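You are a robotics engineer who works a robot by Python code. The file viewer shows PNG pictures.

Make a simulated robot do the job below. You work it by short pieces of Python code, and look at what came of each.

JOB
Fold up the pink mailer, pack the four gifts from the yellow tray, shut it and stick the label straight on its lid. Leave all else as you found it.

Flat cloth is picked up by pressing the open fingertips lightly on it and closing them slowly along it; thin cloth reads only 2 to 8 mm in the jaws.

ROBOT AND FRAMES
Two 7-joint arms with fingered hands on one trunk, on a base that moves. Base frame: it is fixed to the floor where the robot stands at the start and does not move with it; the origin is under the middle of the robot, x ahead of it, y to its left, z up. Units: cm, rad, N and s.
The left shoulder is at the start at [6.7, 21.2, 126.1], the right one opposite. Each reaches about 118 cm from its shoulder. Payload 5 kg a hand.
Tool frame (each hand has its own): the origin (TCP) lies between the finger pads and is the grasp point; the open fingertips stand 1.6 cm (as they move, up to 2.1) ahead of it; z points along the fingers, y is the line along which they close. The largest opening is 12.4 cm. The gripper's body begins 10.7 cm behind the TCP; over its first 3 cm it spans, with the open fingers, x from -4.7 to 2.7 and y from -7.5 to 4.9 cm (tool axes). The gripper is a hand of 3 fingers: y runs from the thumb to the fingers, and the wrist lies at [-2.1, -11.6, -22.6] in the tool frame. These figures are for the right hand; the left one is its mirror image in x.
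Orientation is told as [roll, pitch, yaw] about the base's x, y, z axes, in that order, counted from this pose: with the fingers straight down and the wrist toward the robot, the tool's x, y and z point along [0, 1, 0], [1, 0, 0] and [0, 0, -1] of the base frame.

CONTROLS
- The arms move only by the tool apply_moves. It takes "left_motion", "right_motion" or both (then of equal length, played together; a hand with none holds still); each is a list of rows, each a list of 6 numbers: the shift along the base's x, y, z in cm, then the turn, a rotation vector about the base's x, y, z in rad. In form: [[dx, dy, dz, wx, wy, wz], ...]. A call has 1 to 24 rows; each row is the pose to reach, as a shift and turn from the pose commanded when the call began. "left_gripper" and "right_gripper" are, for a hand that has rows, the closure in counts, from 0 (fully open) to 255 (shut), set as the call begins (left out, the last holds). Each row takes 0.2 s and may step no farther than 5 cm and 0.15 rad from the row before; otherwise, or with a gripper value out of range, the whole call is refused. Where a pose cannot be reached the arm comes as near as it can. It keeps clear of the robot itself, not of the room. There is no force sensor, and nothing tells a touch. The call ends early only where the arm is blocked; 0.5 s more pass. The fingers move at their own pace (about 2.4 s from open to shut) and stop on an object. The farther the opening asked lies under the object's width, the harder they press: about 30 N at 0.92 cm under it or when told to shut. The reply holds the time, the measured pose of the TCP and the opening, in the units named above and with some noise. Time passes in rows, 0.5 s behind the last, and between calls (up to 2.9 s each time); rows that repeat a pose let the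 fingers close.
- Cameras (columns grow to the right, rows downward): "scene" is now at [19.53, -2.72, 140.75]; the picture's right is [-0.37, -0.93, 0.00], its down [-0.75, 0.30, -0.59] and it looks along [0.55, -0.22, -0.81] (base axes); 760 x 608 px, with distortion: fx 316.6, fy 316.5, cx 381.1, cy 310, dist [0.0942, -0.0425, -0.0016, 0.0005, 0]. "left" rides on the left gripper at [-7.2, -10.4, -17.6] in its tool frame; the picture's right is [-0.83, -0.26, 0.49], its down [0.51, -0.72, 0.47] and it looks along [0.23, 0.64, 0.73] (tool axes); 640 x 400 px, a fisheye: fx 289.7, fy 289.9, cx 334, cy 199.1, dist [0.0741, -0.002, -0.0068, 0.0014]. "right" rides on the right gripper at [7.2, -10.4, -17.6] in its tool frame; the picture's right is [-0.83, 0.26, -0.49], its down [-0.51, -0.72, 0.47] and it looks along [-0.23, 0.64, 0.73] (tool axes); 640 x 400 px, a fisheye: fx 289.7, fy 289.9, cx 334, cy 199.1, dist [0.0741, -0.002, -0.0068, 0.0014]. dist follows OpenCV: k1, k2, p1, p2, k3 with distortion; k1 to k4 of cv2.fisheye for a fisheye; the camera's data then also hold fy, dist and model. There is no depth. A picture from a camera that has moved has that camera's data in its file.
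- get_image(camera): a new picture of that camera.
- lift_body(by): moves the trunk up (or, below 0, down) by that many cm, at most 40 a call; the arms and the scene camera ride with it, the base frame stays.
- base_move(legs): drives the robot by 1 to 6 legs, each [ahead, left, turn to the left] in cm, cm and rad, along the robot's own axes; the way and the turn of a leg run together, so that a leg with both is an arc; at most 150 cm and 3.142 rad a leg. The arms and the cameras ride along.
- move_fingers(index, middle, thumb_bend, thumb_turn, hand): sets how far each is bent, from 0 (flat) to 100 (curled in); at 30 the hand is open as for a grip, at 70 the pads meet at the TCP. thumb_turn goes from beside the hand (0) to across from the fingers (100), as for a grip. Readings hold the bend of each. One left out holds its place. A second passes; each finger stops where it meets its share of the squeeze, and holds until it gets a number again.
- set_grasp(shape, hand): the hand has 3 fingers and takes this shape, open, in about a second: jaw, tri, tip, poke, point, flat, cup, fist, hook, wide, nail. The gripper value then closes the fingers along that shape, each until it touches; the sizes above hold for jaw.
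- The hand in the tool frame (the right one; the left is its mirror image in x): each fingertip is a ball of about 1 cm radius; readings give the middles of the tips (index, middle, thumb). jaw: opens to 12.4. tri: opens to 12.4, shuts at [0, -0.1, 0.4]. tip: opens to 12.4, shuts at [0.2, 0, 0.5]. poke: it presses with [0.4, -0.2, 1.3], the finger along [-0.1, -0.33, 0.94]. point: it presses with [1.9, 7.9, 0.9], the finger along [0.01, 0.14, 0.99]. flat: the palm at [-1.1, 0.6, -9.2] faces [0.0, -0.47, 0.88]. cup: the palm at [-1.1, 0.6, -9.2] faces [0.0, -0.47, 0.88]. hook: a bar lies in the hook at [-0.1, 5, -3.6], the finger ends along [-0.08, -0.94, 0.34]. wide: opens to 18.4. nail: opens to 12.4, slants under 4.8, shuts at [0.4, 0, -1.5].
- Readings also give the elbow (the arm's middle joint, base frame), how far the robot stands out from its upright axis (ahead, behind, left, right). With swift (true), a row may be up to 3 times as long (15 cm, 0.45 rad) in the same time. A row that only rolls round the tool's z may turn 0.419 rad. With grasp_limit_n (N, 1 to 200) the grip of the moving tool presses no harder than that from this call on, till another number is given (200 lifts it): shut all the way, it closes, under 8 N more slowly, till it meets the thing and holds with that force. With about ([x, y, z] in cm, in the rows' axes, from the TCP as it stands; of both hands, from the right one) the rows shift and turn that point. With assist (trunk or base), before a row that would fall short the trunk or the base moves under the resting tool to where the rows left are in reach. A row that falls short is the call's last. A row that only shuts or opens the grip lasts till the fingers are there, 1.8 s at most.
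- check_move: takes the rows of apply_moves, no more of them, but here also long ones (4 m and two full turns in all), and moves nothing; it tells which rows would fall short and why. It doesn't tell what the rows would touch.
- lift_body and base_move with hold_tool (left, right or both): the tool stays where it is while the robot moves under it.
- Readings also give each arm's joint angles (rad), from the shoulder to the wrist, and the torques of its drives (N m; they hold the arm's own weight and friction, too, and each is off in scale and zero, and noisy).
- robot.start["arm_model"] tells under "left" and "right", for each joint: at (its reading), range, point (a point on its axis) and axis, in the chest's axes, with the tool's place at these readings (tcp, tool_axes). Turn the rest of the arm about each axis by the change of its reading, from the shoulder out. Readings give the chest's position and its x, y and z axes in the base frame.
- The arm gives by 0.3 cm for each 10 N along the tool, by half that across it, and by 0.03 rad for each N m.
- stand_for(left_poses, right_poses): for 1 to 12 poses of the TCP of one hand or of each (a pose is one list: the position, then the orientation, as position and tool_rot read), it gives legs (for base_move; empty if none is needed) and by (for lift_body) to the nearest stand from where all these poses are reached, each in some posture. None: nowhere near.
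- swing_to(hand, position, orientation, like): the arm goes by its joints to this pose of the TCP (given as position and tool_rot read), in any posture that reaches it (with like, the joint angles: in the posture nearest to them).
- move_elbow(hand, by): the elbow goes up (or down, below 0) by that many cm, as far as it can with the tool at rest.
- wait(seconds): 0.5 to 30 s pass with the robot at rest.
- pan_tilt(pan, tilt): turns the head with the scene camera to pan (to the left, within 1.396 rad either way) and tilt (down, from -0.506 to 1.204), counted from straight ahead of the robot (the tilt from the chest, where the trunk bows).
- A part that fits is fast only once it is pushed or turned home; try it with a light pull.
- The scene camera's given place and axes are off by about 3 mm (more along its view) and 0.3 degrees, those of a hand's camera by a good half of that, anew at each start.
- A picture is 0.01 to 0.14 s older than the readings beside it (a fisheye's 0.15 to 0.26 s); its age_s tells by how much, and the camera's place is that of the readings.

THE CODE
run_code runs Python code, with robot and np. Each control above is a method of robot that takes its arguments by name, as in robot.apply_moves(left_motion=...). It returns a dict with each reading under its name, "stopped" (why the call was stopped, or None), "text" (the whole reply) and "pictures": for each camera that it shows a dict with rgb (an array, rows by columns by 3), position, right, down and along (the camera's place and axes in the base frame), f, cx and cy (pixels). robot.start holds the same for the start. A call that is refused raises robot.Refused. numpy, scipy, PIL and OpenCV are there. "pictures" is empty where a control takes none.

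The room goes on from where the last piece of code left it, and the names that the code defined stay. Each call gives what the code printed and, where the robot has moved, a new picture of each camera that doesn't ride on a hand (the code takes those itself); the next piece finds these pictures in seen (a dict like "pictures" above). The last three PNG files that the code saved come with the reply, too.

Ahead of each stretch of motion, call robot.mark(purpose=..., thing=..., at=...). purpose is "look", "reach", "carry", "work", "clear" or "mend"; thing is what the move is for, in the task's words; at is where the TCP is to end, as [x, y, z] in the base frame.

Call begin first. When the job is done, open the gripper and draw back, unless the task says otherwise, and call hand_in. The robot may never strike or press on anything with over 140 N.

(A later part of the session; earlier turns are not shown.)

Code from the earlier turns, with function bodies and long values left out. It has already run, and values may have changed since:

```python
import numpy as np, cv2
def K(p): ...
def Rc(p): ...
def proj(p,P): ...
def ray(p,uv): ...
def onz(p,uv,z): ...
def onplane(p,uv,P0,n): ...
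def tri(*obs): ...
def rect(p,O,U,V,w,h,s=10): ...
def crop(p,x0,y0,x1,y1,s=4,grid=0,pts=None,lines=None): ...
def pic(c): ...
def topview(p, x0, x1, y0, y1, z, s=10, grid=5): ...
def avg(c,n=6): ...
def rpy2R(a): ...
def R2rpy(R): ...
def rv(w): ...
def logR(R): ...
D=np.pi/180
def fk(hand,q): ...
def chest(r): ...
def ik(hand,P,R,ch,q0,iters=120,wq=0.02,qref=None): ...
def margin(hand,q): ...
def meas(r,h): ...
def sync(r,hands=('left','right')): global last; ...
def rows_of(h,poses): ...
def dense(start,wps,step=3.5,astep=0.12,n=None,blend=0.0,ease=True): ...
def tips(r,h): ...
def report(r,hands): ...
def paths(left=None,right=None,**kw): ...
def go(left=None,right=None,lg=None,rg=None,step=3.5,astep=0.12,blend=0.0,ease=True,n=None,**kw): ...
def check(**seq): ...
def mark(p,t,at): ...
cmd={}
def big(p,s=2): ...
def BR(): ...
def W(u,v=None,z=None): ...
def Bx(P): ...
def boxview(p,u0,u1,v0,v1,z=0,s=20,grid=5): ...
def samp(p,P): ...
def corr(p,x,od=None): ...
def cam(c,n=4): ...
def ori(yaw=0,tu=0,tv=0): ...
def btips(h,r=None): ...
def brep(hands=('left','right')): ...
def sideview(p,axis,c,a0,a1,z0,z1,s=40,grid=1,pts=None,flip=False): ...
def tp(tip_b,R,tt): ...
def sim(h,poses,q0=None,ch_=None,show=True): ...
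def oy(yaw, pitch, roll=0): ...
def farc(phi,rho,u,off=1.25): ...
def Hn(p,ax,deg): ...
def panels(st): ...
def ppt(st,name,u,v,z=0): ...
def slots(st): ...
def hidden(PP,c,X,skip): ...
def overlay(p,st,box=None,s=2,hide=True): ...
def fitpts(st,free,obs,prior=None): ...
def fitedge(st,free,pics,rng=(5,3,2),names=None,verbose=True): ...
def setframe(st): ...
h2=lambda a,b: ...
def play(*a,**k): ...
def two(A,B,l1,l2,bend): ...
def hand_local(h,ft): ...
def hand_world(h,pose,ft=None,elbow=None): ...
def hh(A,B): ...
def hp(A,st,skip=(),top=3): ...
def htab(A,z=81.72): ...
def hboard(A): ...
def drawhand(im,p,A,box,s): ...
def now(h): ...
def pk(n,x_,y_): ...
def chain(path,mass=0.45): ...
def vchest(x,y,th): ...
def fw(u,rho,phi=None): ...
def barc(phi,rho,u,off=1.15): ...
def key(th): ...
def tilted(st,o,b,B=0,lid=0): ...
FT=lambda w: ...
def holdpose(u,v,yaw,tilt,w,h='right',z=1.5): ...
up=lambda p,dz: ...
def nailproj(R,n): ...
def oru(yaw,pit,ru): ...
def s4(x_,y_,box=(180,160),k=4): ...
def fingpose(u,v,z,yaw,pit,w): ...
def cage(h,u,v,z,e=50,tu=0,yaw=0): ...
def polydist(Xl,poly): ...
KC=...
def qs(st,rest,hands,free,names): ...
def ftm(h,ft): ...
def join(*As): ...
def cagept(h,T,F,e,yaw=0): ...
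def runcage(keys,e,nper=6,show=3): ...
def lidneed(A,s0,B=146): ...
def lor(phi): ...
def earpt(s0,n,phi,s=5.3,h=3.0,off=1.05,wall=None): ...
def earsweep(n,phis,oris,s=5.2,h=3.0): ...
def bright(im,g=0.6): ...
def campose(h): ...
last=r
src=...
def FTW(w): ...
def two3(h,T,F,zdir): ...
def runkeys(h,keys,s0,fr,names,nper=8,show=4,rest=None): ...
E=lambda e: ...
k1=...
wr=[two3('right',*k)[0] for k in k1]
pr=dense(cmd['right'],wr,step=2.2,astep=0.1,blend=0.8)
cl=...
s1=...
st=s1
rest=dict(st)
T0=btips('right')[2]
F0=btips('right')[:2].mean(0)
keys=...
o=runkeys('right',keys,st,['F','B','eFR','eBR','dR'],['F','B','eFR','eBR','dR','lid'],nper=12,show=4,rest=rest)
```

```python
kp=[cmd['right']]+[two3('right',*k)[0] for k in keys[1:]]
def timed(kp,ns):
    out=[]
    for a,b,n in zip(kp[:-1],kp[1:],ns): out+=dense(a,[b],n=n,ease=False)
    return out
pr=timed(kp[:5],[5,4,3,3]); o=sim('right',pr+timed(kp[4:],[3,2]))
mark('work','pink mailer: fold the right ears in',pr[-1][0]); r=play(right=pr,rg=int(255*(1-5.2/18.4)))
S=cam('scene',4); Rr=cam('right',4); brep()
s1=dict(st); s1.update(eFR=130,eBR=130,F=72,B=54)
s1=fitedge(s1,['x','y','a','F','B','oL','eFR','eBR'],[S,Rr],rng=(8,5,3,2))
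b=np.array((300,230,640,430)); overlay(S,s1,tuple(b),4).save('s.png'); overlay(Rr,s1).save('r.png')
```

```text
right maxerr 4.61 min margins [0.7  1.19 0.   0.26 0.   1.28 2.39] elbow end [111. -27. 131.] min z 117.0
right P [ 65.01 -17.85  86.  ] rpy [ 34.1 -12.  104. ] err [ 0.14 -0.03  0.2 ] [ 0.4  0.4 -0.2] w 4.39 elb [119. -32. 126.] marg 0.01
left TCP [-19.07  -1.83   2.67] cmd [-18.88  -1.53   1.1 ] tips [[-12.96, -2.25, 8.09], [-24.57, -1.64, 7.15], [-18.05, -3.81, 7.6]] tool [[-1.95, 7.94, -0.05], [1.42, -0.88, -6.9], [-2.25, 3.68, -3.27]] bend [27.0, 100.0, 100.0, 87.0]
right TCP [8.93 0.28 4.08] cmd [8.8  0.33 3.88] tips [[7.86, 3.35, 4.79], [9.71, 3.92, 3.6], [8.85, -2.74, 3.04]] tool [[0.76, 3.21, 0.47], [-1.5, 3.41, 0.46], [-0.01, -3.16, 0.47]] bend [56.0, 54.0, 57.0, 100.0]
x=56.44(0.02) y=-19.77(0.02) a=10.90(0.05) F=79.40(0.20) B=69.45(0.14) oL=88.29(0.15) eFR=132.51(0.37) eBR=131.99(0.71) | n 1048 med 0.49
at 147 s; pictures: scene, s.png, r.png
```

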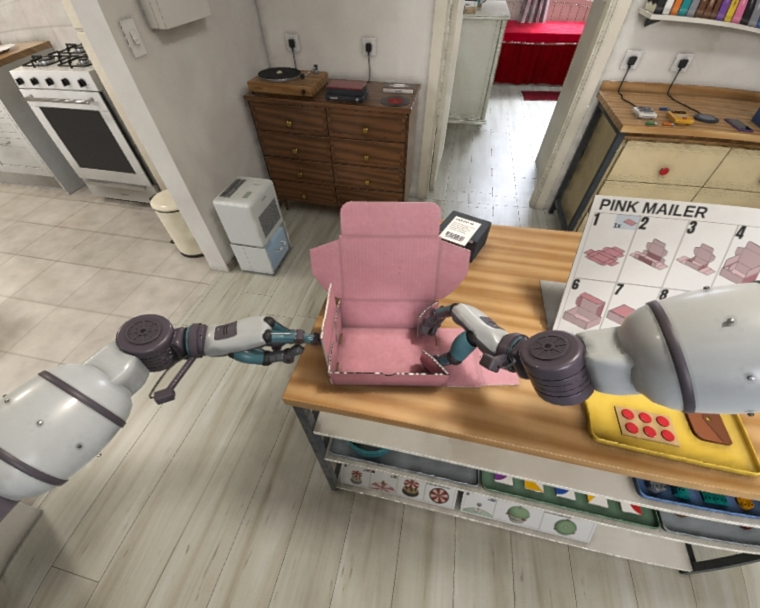

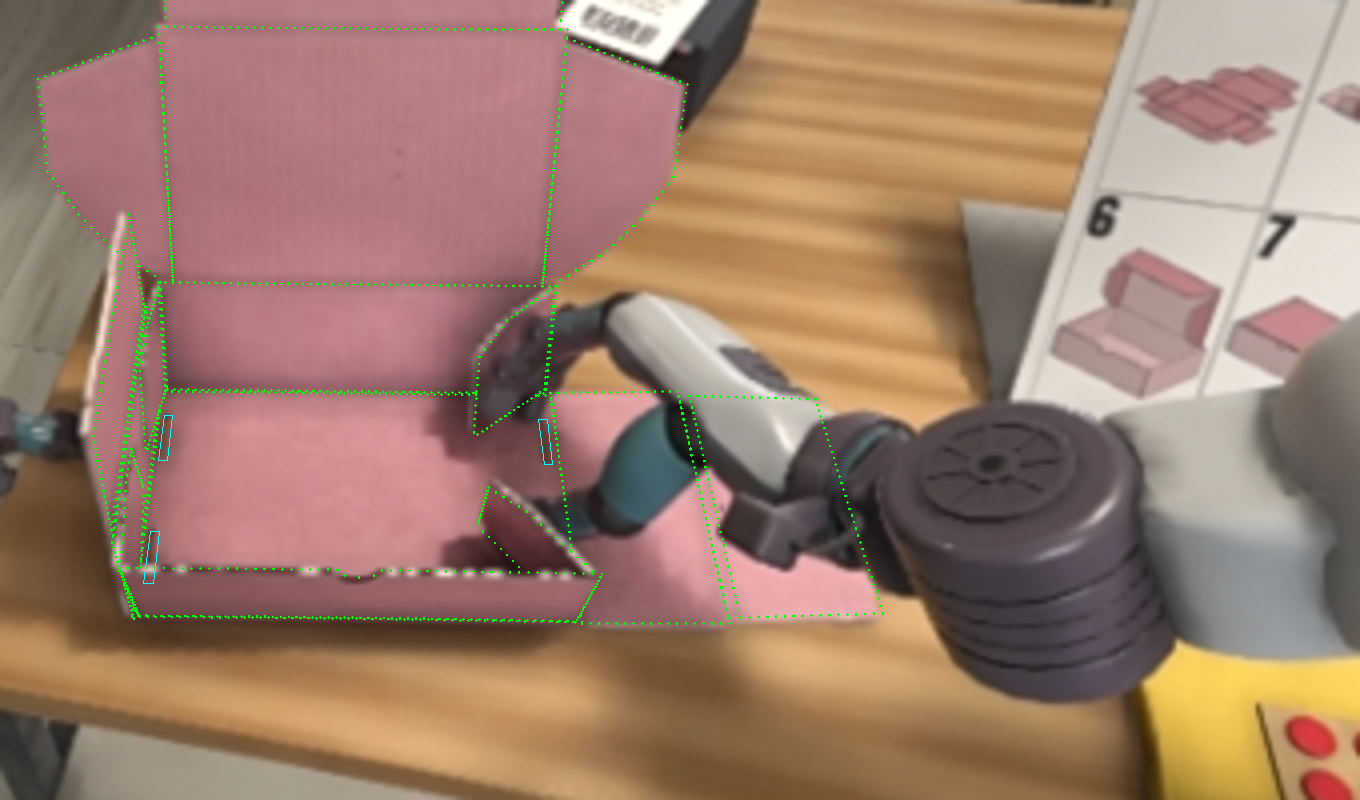

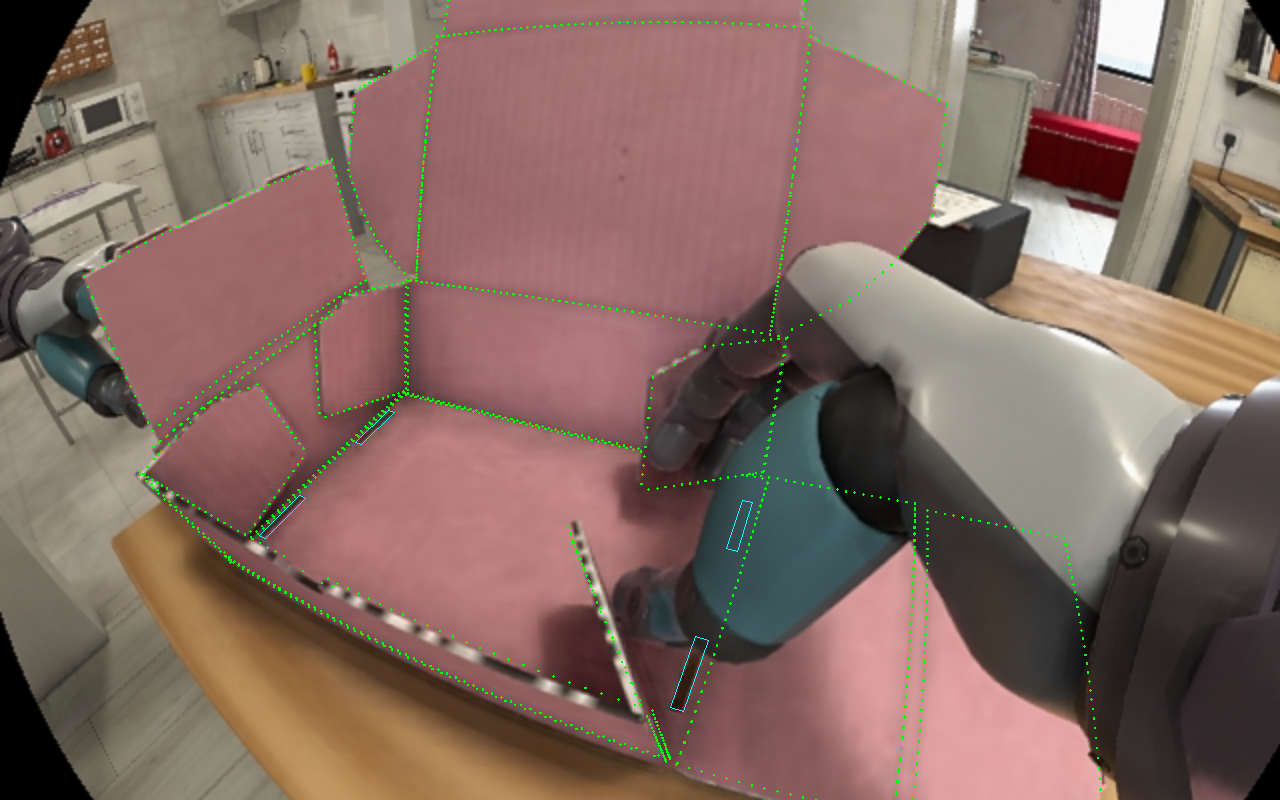

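```python
st=s1; setframe(st); print(last['right_joint angles'],margin('right',np.array(last['right_joint angles'])).round(2))
for n,w_ in (('eFR',75),('eBR',63)):
    for f in (132,148,160): print(n,f,earpt(st,n,f,4.9,2.2,1.1,w_ if f>140 else None)[0].round(2))
keys2=[(btips('right')[2],btips('right')[:2].mean(0),E(56)),([7.7,-4.1,2.8],[7.8,4.9,3.6],E(58)),([6.9,-5.2,2.7],[7.1,6.1,3.2],E(60))]
rest=dict(st); rest.update(F=76,B=66,eFR=66,eBR=66)
o=runkeys('right',keys2,st,['F','B','eFR','eBR','dR'],['F','B','eFR','eBR','dR','lid'],nper=12,show=6,rest=rest)
kp=[cmd['right']]+[two3('right',*k)[0] for k in keys2[1:]]; pr=timed(kp,[2,2]); o=sim('right',pr); print(o[:,11:].round(2))
r=check(right=pr)
```

```text
[2.112, 1.002, -2.372, 2.25, 2.852, 0.641, -0.621] [0.86 1.4  0.19 0.26 0.01 1.37 2.38]
eFR 132 [ 8.93 -3.47  2.97]
eFR 148 [ 7.8  -4.52  3.05]
eFR 160 [ 7.13 -5.3   2.84]
eBR 132 [8.94 4.03 3.63]
eBR 148 [7.8  5.2  3.62]
eBR 160 [7.13 5.92 3.25]
k 0.00 w 4.4 {'F': 76, 'B': 66, 'eFR': 130, 'eBR': 133, 'dR': 0} [('eBR', 'index', 10, 1.6)] 2.1
k 0.50 w 5.7 {'F': 71, 'B': 60, 'eFR': 135, 'eBR': 138, 'dR': 0} [('eFR', 'thumb', 31, 0.7), ('eFR', 'thumb', 32, 1.3), ('eBR', 'index', 10, 1.7)] 2.0
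k 1.00 w 7.0 {'F': 70, 'B': 59, 'eFR': 144, 'eBR': 146, 'dR': 0} [('eFR', 'thumb', 31, 0.3), ('eFR', 'thumb', 32, 1.9), ('eBR', 'index', 10, 1.9)] 1.9
k 1.50 w 8.1 {'F': 70, 'B': 58, 'eFR': 151, 'eBR': 152, 'dR': 0} [('eFR', 'thumb', 32, 2.3), ('eBR', 'index', 10, 2.0)] 1.9
k 2.00 w 9.3 {'F': 69, 'B': 57, 'eFR': 158, 'eBR': 159, 'dR': 0} [('eFR', 'thumb', 32, 2.4), ('eBR', 'index', 10, 2.1)] 1.8
right maxerr 3.58 min margins [0.7  1.22 0.   0.26 0.   1.31 2.54] elbow end [112. -28. 131.] min z 131.0
[[ 2.26  0.87 -2.54  2.25  2.86  0.69 -0.46]
 [ 2.27  0.84 -2.57  2.25  2.86  0.7  -0.41]
 [ 2.26  0.83 -2.57  2.24  2.86  0.7  -0.4 ]
 [ 2.26  0.82 -2.57  2.23  2.86  0.69 -0.39]]
right hand would fall short: row 3, 4 (row 3: joint 3, 5 at its end (1 is at the shoulder); short by 0.5 cm and 0.07 rad; another posture of the arm reaches the last pose; with assist the robot looks for a place from which the rows are in reach)
right fingertips at the last pose, as now bent (base frame): [[61.7, -14.8, 85.7], [63.6, -14.3, 84.5], [63.8, -21.3, 85.0]]
at 147 s; pictures: scene
```

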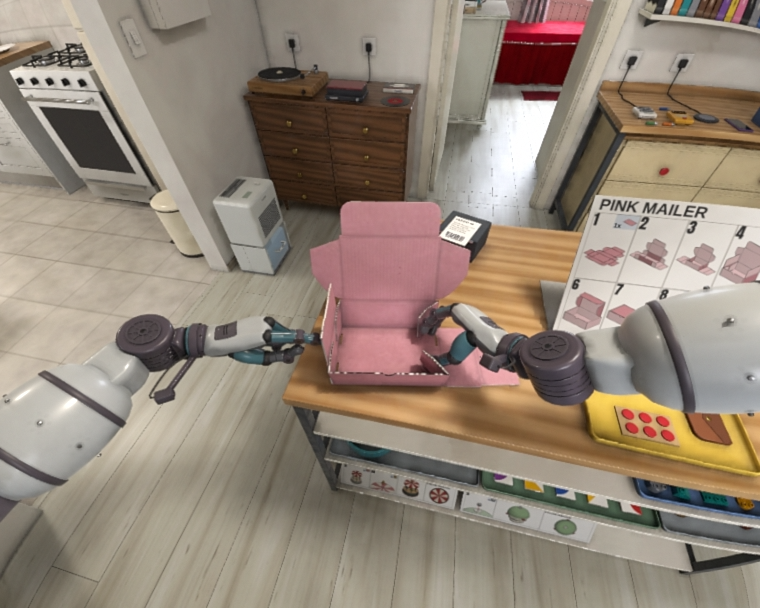

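```python
R_=cmd['right'][1]; R2_=rv(BR()@[0,3*D,0])@R_
pr=dense(cmd['right'],[(W(7.0,0.35,3.3),R2_)],n=4,ease=False); o=sim('right',pr); print(o[:,11:].round(2))
hands=[hand_world('right',p,FTW(w)) for p,w in zip(dense(cmd['right'],[pr[-1]],n=24,ease=False),np.linspace(4.6,9.4,24))]
res=qs(st,rest,hands,['F','B','eFR','eBR'],['F','B','eFR','eBR','dR','lid'])
for i in (0,8,16,23): print({k:round(res[i][0][k]) for k in ('F','B','eFR','eBR')},res[i][2],htab(hands[i]),Bx(hands[i][1][[10,21,32]]).round(1).tolist())
r=check(right=pr)
```

```text
right maxerr 0.0 min margins [0.87 1.38 0.2  0.27 0.01 1.37 2.39] elbow end [118. -32. 124.] min z 124.0
[[ 2.1   0.99 -2.36  2.24  2.85  0.64 -0.61]
 [ 2.08  0.98 -2.35  2.24  2.84  0.64 -0.59]
 [ 2.06  0.98 -2.34  2.23  2.82  0.64 -0.58]
 [ 2.05  0.98 -2.32  2.23  2.8   0.64 -0.56]]
{'F': 76, 'B': 66, 'eFR': 132, 'eBR': 135} [('eFR', 'thumb', 29, 1.4), ('eFR', 'thumb', 30, 1.4), ('eBR', 'index', 10, 1.7)] (2.0, 'thumb') [[7.4, 3.4, 4.6], [9.4, 3.8, 3.2], [8.5, -2.9, 2.9]]
{'F': 70, 'B': 60, 'eFR': 140, 'eBR': 141} [('eFR', 'thumb', 31, 0.7), ('eFR', 'thumb', 32, 1.3), ('eBR', 'index', 10, 1.7)] (1.6, 'thumb') [[6.8, 4.3, 4.6], [8.8, 4.6, 3.2], [8.0, -3.8, 2.5]]
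{'F': 70, 'B': 58, 'eFR': 151, 'eBR': 148} [('eFR', 'thumb', 31, 0.8), ('eFR', 'thumb', 32, 1.8), ('eBR', 'index', 10, 1.8)] (1.2, 'thumb') [[6.3, 5.1, 4.5], [8.2, 5.5, 3.2], [7.5, -4.6, 2.1]]
{'F': 71, 'B': 56, 'eFR': 162, 'eBR': 156} [('eFR', 'thumb', 32, 2.6), ('eBR', 'middle', 21, 2.8)] (0.9, 'thumb') [[5.8, 5.8, 4.5], [7.7, 6.2, 3.1], [7.0, -5.3, 1.8]]
every row is in reach
right fingertips at the last pose, as now bent (base frame): [[61.5, -15.1, 86.1], [63.2, -14.3, 84.8], [63.8, -21.4, 84.4]]
at 147 s; pictures: scene
```

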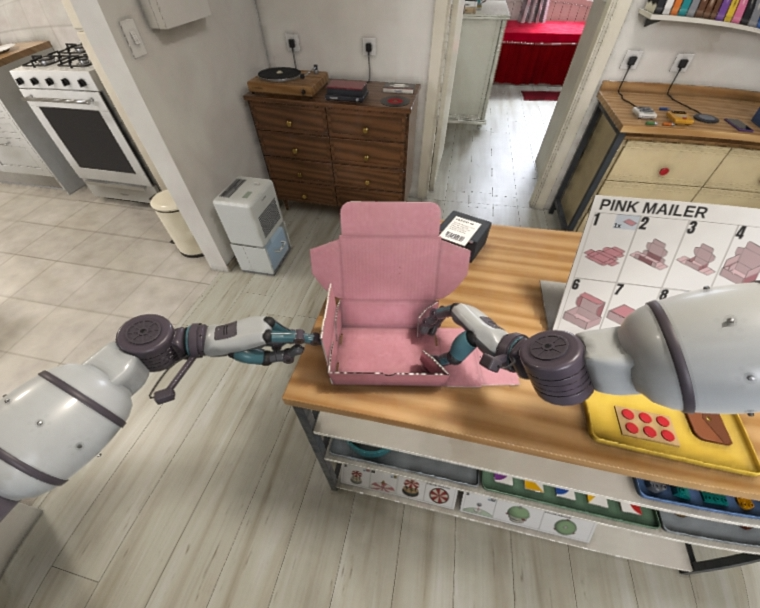

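```python
pr=dense(cmd['right'],[(W(7.2,0.35,3.4),R2_)],n=4,ease=False)
mark('work','pink mailer: fold the right ears in',pr[-1][0]); r=play(right=pr,rg=124)
S=cam('scene',4); Rr=cam('right',4); brep()
s1=dict(st); s1.update(eFR=160,eBR=158,F=73,B=60)
s1=fitedge(s1,['x','y','a','F','B','oL','eFR','eBR'],[S,Rr],rng=(8,5,3,2))
b=np.array((300,230,640,430)); overlay(S,s1,tuple(b),4).save('s.png'); overlay(Rr,s1).save('r.png')
```

```text
right P [ 63.38 -18.18  85.53] rpy [ 37.  -11.9 103.6] err [-0.07 -0.11  0.21] [ 0.1  0.1 -0. ] w 9.19 elb [118. -32. 124.] marg 0.06
left TCP [-19.22  -1.68   2.67] cmd [-19.04  -1.45   1.1 ] tips [[-13.04, -2.07, 8.14], [-24.71, -1.5, 7.16], [-18.19, -3.66, 7.6]] tool [[-1.95, 8.03, -0.06], [1.42, -0.88, -6.9], [-2.25, 3.68, -3.27]] bend [27.0, 100.0, 100.0, 87.0]
right TCP [7.11 0.25 3.61] cmd [7.2  0.35 3.4 ] tips [[5.86, 5.45, 4.76], [7.73, 5.96, 3.49], [7.15, -4.84, 2.2]] tool [[0.83, 5.38, 0.57], [-1.48, 5.53, 0.49], [-0.04, -5.27, 0.39]] bend [41.0, 41.0, 40.0, 99.0]
x=56.35(0.02) y=-19.74(0.01) a=10.56(0.06) F=73.38(0.17) B=54.71(0.12) oL=88.72(0.17) eFR=160.38(0.33) eBR=159.41(2.07) | n 1054 med 0.4
at 148 s; pictures: scene, s.png, r.png
```

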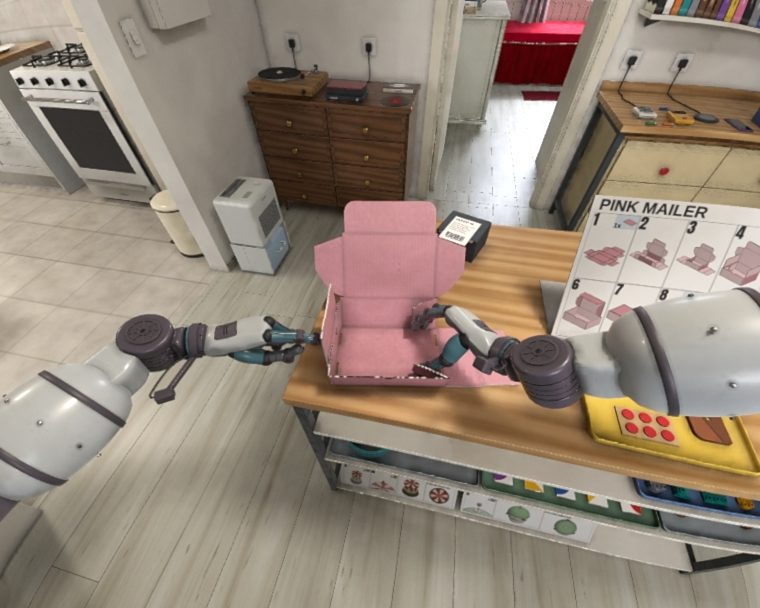

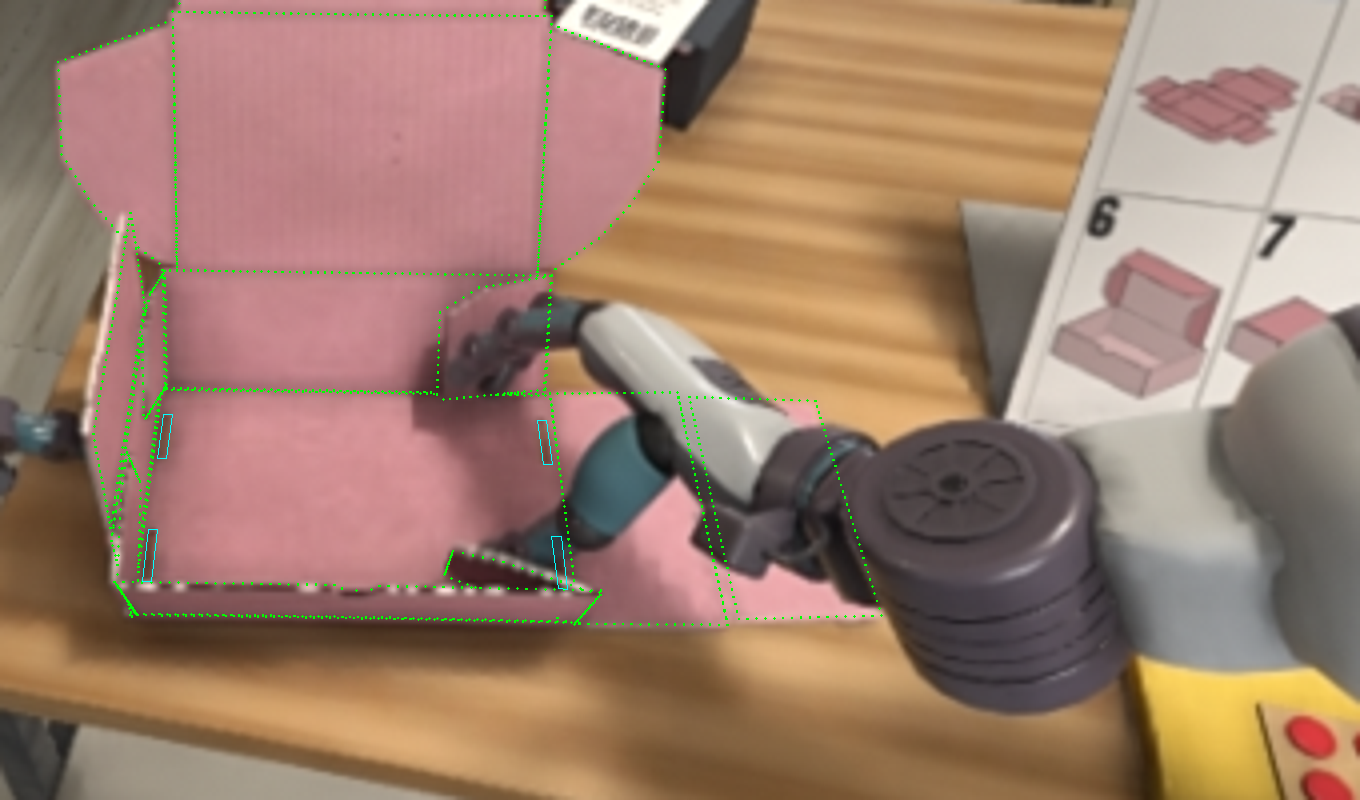

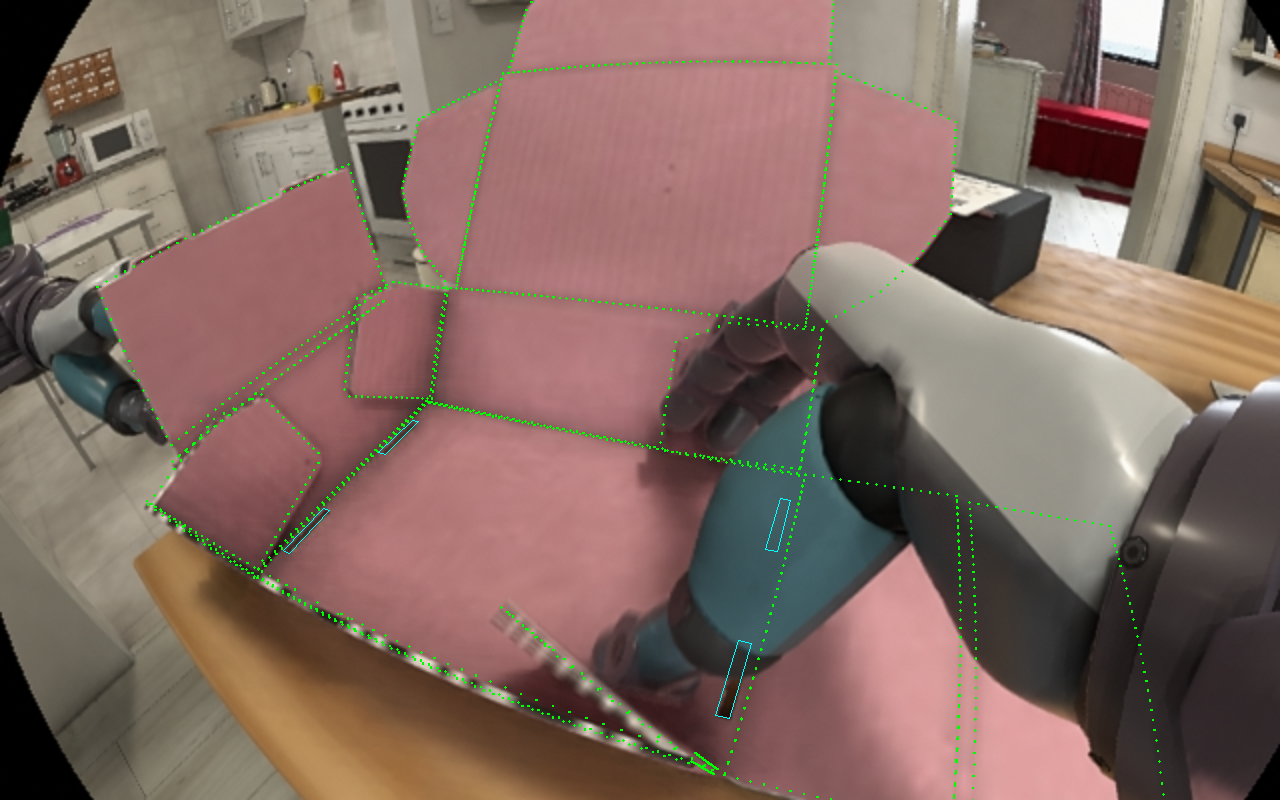

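```python
st=s1; setframe(st); s0=dict(st); s0.update(eFR=84,eBR=84,F=72,B=56)
keys=[([15.2,-7.6,3.6],[15.2,12.8,3.5],E(26)),
([13.5,-7.6,3.4],[10.4,12.7,3.3],E(24)),
([13.3,-10.3,3.4],[10.2,10.0,3.3],E(24)),
([10.9,-10.3,3.4],[10.0,10.2,3.3],E(24)),
([10.6,-9.4,3.5],[9.8,8.8,3.5],E(24))]
o=runkeys('right',keys,s0,['F','B','eFR','eBR','dR'],['F','B','eFR','eBR','dR','lid'],nper=12,show=4)
p_out=dense(cmd['right'],[(W(13.6,0.5,4.0),rv(BR()@[-4*D,14*D,0])@cmd['right'][1])],step=2.0,astep=0.1)
kp=[p_out[-1]]+[two3('right',*k)[0] for k in keys]
p_in=timed(kp[:4],[6,3,3]); o=sim('right',p_out+p_in)
for i,p in enumerate(p_out+p_in):
    A=hand_world('right',p,FTW(9.2 if i<len(p_out) else min(18.4,9.2+1.5*(i-len(p_out)+1))),o[i,8:11]); print(i,Bx(A[1][[10,21,32]]).round(1).tolist(),hp(A,s0,top=2),htab(A),hboard(A)[0],o[i,5].round(2))
r=check(right=p_out+p_in)
```

```text
k 0.00 w 18.3 {'F': 72, 'B': 56, 'eFR': 84, 'eBR': 84, 'dR': 0} [] 1.6
k 0.33 w 18.3 {'F': 72, 'B': 56, 'eFR': 84, 'eBR': 84, 'dR': 0} [] 1.5
k 0.67 w 18.4 {'F': 72, 'B': 56, 'eFR': 84, 'eBR': 84, 'dR': 0} [] 1.5
k 1.00 w 18.5 {'F': 72, 'B': 56, 'eFR': 84, 'eBR': 84, 'dR': 0} [] 1.4
k 1.33 w 18.5 {'F': 72, 'B': 62, 'eFR': 84, 'eBR': 84, 'dR': 0} [] 1.4
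k 1.67 w 18.5 {'F': 72, 'B': 69, 'eFR': 84, 'eBR': 84, 'dR': 0} [('B', 'index', 7, 0.3), ('B', 'index', 8, 0.3), ('eBR', 'index', 7, 0.3), ('eBR', 'index', 8, 0.3)] 1.4
k 2.00 w 18.5 {'F': 72, 'B': 78, 'eFR': 84, 'eBR': 84, 'dR': 0} [('B', 'index', 7, 0.5), ('B', 'index', 8, 0.5), ('eBR', 'index', 7, 0.5), ('eBR', 'index', 8, 0.5)] 1.4
k 2.33 w 18.5 {'F': 72, 'B': 78, 'eFR': 84, 'eBR': 84, 'dR': 0} [('B', 'index', 6, 1.6), ('B', 'index', 7, 0.4), ('B', 'index', 8, 0.4), ('eBR', 'index', 6, 1.6), ('eBR', 'index', 7, 0.4), ('eBR', 'index', 8, 0.4)] 1.4
k 2.67 w 18.4 {'F': 72, 'B': 78, 'eFR': 84, 'eBR': 85, 'dR': 0} [('B', 'index', 6, 8.9), ('eBR', 'index', 6, 8.9)] 1.4
k 3.00 w 18.5 {'F': 87, 'B': 84, 'eFR': 84, 'eBR': 84, 'dR': 0} [('F', 'thumb', 29, 0.8), ('F', 'thumb', 30, 0.8), ('B', 'index', 6, 2.0), ('eFR', 'thumb', 29, 0.8), ('eFR', 'thumb', 30, 0.8), ('eBR', 'index', 6, 2.0)] 1.4
k 3.33 w 17.7 {'F': 91, 'B': 85, 'eFR': 84, 'eBR': 84, 'dR': 0} [('F', 'thumb', 29, 0.9), ('F', 'thumb', 30, 0.9), ('B', 'index', 6, 2.2), ('eFR', 'thumb', 29, 0.9), ('eFR', 'thumb', 30, 0.9), ('eBR', 'index', 6, 2.2)] 1.5
k 3.67 w 16.9 {'F': 91, 'B': 88, 'eFR': 84, 'eBR': 84, 'dR': 0} [('F', 'thumb', 29, 0.9), ('F', 'thumb', 30, 0.9), ('B', 'index', 6, 2.3), ('eFR', 'thumb', 29, 0.9), ('eFR', 'thumb', 30, 0.9), ('eBR', 'index', 6, 2.3)] 1.5
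k 4.00 w 16.2 {'F': 91, 'B': 92, 'eFR': 84, 'eBR': 84, 'dR': 0} [('F', 'thumb', 29, 1.0), ('F', 'thumb', 30, 1.0), ('B', 'index', 6, 2.4), ('eFR', 'thumb', 29, 1.0), ('eFR', 'thumb', 30, 1.0), ('eBR', 'index', 6, 2.4)] 1.6
right maxerr 0.0 min margins [0.95 1.34 0.27 0.3  0.12 1.44 2.49] elbow end [124. -50. 102.] min z 101.0
0 [[7.4, 5.7, 4.7], [9.2, 6.1, 3.2], [8.6, -5.2, 2.1]] [(-1.2, 'thumb', 'eFR'), (-0.9, 'middle', 'eBR')] (1.2, 'thumb') 19.9 0.12
1 [[9.3, 5.8, 4.9], [11.0, 6.2, 3.2], [10.3, -5.1, 2.4]] [(-1.1, 'middle', 'eBR'), (-0.9, 'thumb', 'eFR')] (1.5, 'thumb') 17.6 0.22
2 [[11.3, 5.9, 5.0], [12.9, 6.2, 3.3], [12.1, -5.1, 2.7]] [(-0.9, 'index', 'eBR'), (-0.7, 'thumb', 'eFR')] (1.8, 'thumb') 15.4 0.34
3 [[12.6, 5.9, 5.1], [14.1, 6.2, 3.3], [13.3, -5.1, 2.9]] [(-0.2, 'index', 'eBR'), (0.5, 'thumb', 'eFR')] (2.0, 'thumb') 13.9 0.46
4 [[12.7, 7.1, 5.0], [14.1, 7.3, 3.1], [13.3, -5.5, 2.8]] [(-0.1, 'index', 'eBR'), (0.5, 'thumb', 'eFR')] (1.9, 'thumb') 13.3 0.53
5 [[12.7, 8.2, 4.8], [14.1, 8.4, 2.8], [13.3, -5.9, 2.7]] [(0.1, 'index', 'eBR'), (0.6, 'thumb', 'eFR')] (1.8, 'thumb') 12.7 0.61
6 [[13.1, 9.3, 4.8], [14.4, 9.5, 2.8], [13.7, -6.3, 2.9]] [(0.5, 'index', 'eBR'), (0.9, 'thumb', 'eFR')] (2.0, 'middle') 12.2 0.71
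7 [[13.5, 10.4, 4.7], [14.8, 10.6, 2.7], [14.1, -6.8, 3.1]] [(1.1, 'index', 'B'), (1.1, 'index', 'eBR')] (1.9, 'middle') 11.6 0.83
8 [[14.1, 11.6, 4.7], [15.3, 11.6, 2.6], [14.7, -7.1, 3.4]] [(1.7, 'index', 'dR'), (1.8, 'index', 'B')] (1.8, 'middle') 11.0 1.0
9 [[14.7, 12.7, 4.6], [15.7, 12.7, 2.4], [15.2, -7.5, 3.6]] [(2.1, 'index', 'dR'), (2.3, 'thumb', 'oR')] (1.6, 'middle') 10.5 1.08
10 [[13.1, 12.8, 4.5], [14.1, 12.8, 2.3], [14.6, -7.6, 3.5]] [(1.4, 'index', 'dR'), (1.5, 'index', 'B')] (1.5, 'middle') 10.8 0.98
11 [[11.5, 12.7, 4.5], [12.5, 12.8, 2.3], [14.1, -7.6, 3.5]] [(0.7, 'index', 'B'), (0.7, 'index', 'dR')] (1.5, 'middle') 10.1 0.93
12 [[9.9, 12.6, 4.4], [10.9, 12.8, 2.2], [13.5, -7.6, 3.4]] [(0.1, 'index', 'B'), (0.1, 'index', 'dR')] (1.4, 'middle') 9.2 0.88
13 [[9.9, 11.7, 4.4], [10.8, 11.9, 2.2], [13.4, -8.5, 3.4]] [(-0.6, 'index', 'B'), (-0.6, 'index', 'eBR')] (1.4, 'middle') 10.0 0.89
14 [[9.8, 10.8, 4.4], [10.8, 11.0, 2.2], [13.4, -9.4, 3.4]] [(-1.1, 'index', 'B'), (-0.9, 'index', 'eBR')] (1.4, 'middle') 10.8 0.89
15 [[9.7, 9.9, 4.4], [10.7, 10.1, 2.2], [13.3, -10.3, 3.4]] [(-1.1, 'index', 'eBR'), (-0.7, 'index', 'B')] (1.4, 'middle') 11.5 0.89
every row is in reach
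right fingertips at the last pose, as now bent (base frame): [[63.8, -13.9, 85.4], [64.6, -13.2, 83.3], [67.4, -22.9, 84.5]]
at 148 s; pictures: scene
```

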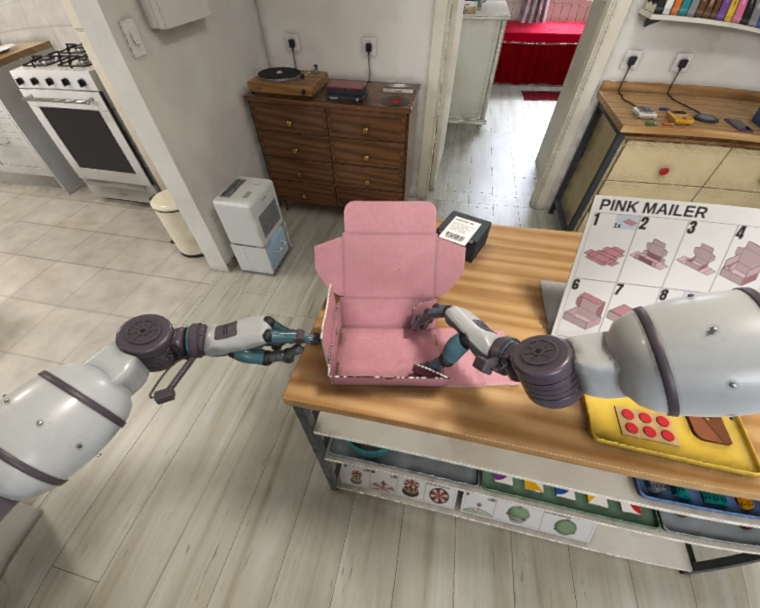

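```python
p_out=dense(cmd['right'],[(W(14.2,0.5,4.1),rv(BR()@[-4*D,14*D,0])@cmd['right'][1])],step=2.2,astep=0.1)
mark('clear','pink mailer: right ears',p_out[-1][0]); r=play(right=p_out,quiet=True)
keys[1]=([13.6,-7.5,3.4],[10.3,12.8,3.3],E(24)); keys[2]=([13.4,-10.2,3.4],[10.1,10.1,3.3],E(24))
kp=[cmd['right']]+[two3('right',*k)[0] for k in keys]
p_in=timed(kp[:4],[6,3,3])
mark('reach','pink mailer: hold the front and back walls upright',p_in[-1][0]); r=play(right=p_in,rg=0)
S=cam('scene',4); Rr=cam('right',4); L=cam('left',4); brep()
s1=dict(s0); s1.update(B=77)
s1=fitedge(s1,['x','y','a','F','B','oL','eFR','eBR'],[S,Rr,L],rng=(8,5,3,2))
b=np.array((290,230,630,430)); overlay(S,s1,tuple(b),4).save('s.png'); overlay(Rr,s1).save('r.png')
```

```text
right P [ 66.39 -18.26  84.84] rpy [ 66.   -0.9 109.7] err [ 0.14 -0.11  0.15] [-0.   0.3 -0.2] w 18.35 elb [123. -39. 117.] marg 0.54
left TCP [-19.02  -1.71   2.83] cmd [-18.95  -1.61   1.1 ] tips [[-12.99, -2.1, 8.21], [-24.52, -1.55, 7.31], [-17.99, -3.7, 7.76]] tool [[-1.92, 7.86, -0.08], [1.42, -0.88, -6.9], [-2.25, 3.68, -3.27]] bend [27.0, 100.0, 100.0, 87.0]
right TCP [10.14 -0.38  2.92] cmd [10.02 -0.25  2.77] tips [[9.84, 9.81, 4.61], [10.73, 10.09, 2.37], [13.57, -10.33, 3.6]] tool [[0.87, 10.14, -1.84], [-1.56, 10.24, -1.77], [0.03, -10.35, -1.99]] bend [14.0, 16.0, 0.0, 100.0]
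x=56.33(0.02) y=-19.83(0.02) a=10.61(0.07) F=71.36(0.31) B=77.66(0.14) oL=88.49(0.16) eFR=85.27(0.74) eBR=82.00(0.43) | n 1239 med 0.54
at 152 s; pictures: scene, s.png, r.png
```

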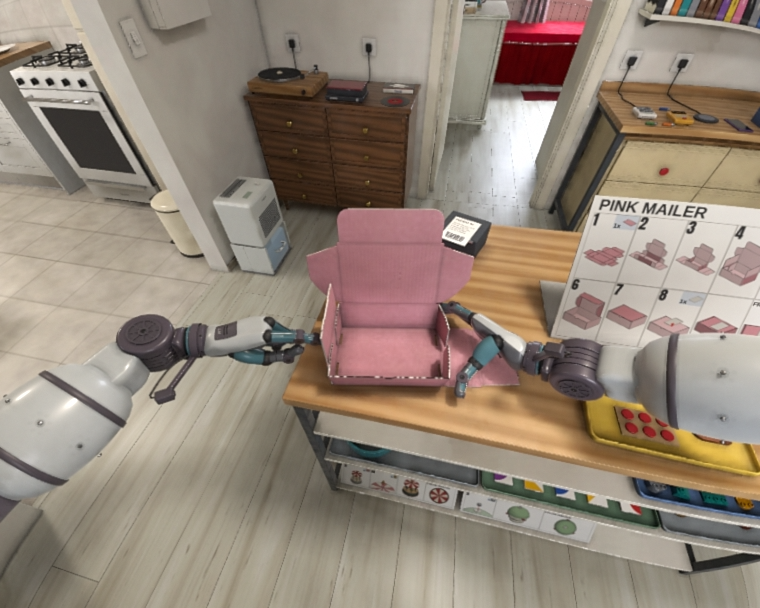

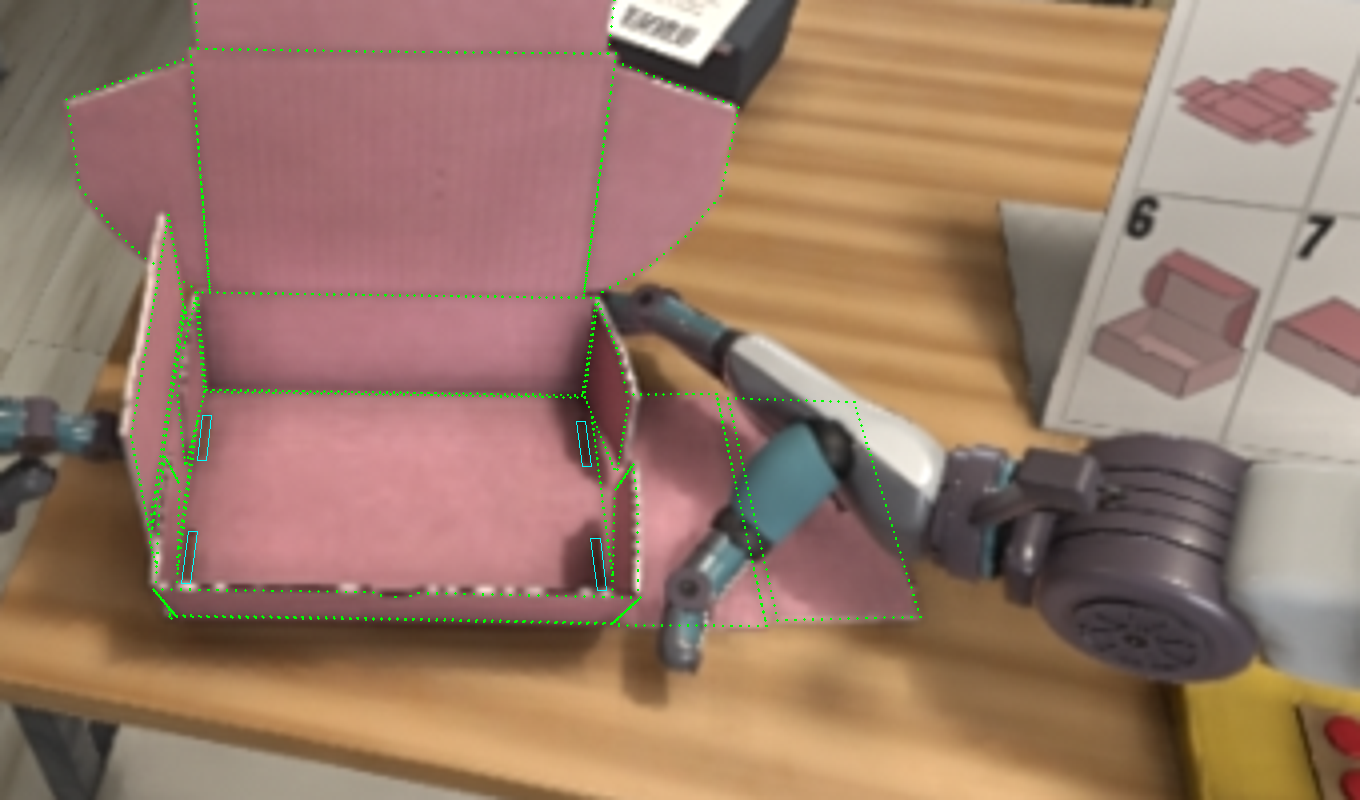

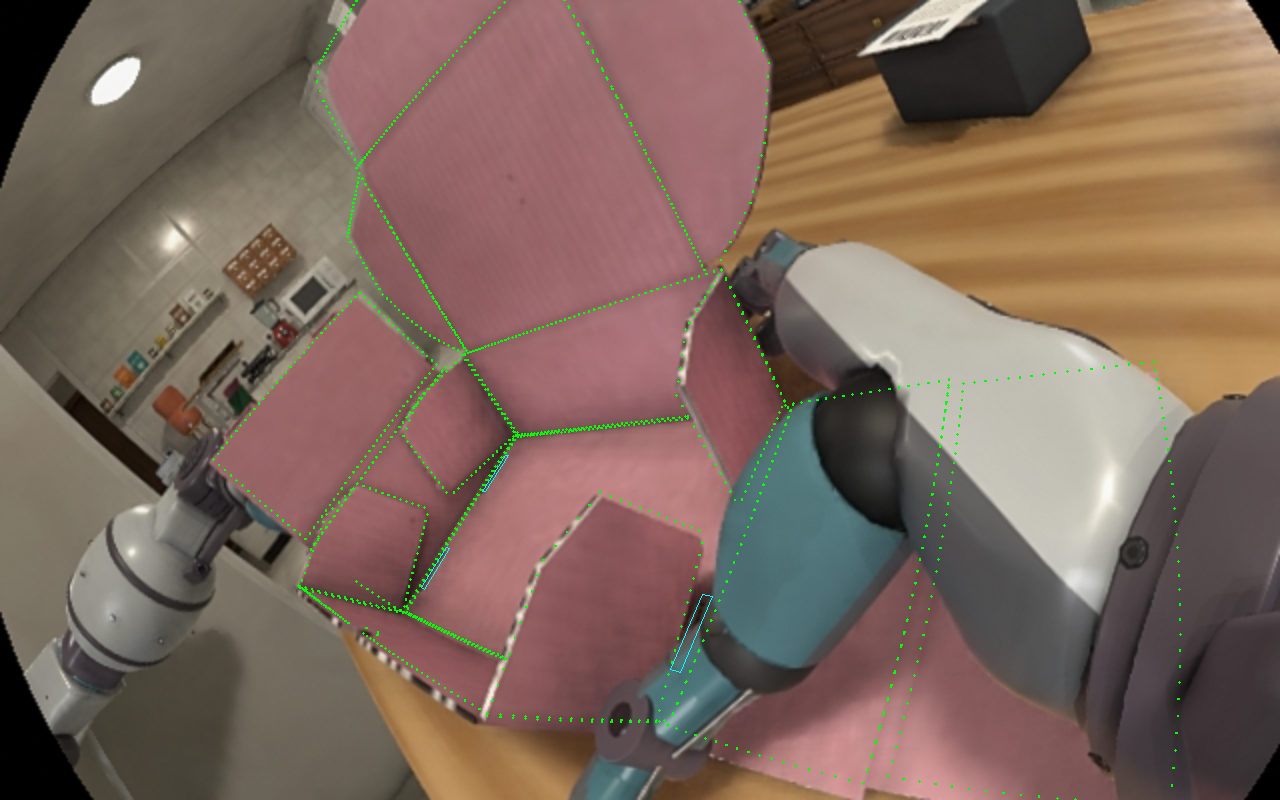

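```python
st=s1; setframe(st)
pa,wa=two3('right',[11.7,-11.0,3.5],[10.0,9.45,3.3],E(24)); pb,wb=two3('right',[10.4,-9.5,3.6],[9.6,8.95,3.4],E(24)); print(wa,wb)
mark('work','pink mailer: hold the front and back walls upright',pb[0])
r=go(right=[pa],n=3,ease=False,quiet=True); r=go(right=[pb],n=2,ease=False,rg=int(round(255*(1-wb/18.4))))
S=cam('scene',4); Rr=cam('right',4); L=cam('left',4); brep()
s1=dict(st); s1.update(B=88,F=87)
s1=fitedge(s1,['x','y','a','F','B','oL','eFR','eBR','eFL','eBL'],[S,Rr,L],rng=(8,5,3,2))
b=np.array((290,230,630,430)); overlay(S,s1,tuple(b),4).save('s.png'); overlay(Rr,s1).save('r.png'); overlay(L,s1).save('l.png')
```

```text
18.468177306963696 16.414712291286857
right P [ 65.23 -18.78  85.51] rpy [ 65.9  -0.3 103.8] err [ 0.09 -0.34  0.37] [-0.2 -0.1  0.5] w 17.4 elb [125. -43. 111.] marg 0.47
left TCP [-18.97  -1.78   2.75] cmd [-18.91  -1.5    1.1 ] tips [[-12.84, -2.11, 8.09], [-24.47, -1.62, 7.24], [-17.94, -3.77, 7.68]] tool [[-1.87, 7.92, 0.03], [1.42, -0.88, -6.9], [-2.25, 3.68, -3.27]] bend [27.0, 100.0, 100.0, 87.0]
right TCP [ 8.94 -0.6   3.59] cmd [ 8.92 -0.25  3.22] tips [[9.76, 9.33, 5.12], [9.96, 8.81, 2.75], [11.01, -10.39, 3.9]] tool [[0.79, 9.88, -1.85], [-1.45, 9.34, -1.04], [-0.28, -9.89, -1.53]] bend [16.0, 21.0, 4.0, 100.0]
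x=56.09(0.02) y=-19.60(0.02) a=10.54(0.07) F=74.51(0.22) B=85.82(0.09) oL=89.88(0.15) eFR=94.76(0.56) eBR=79.72(0.39) eFL=95.92(0.86) eBL=91.05(0.89) | n 1288 med 0.49
at 155 s; pictures: scene, s.png, r.png, l.png
```

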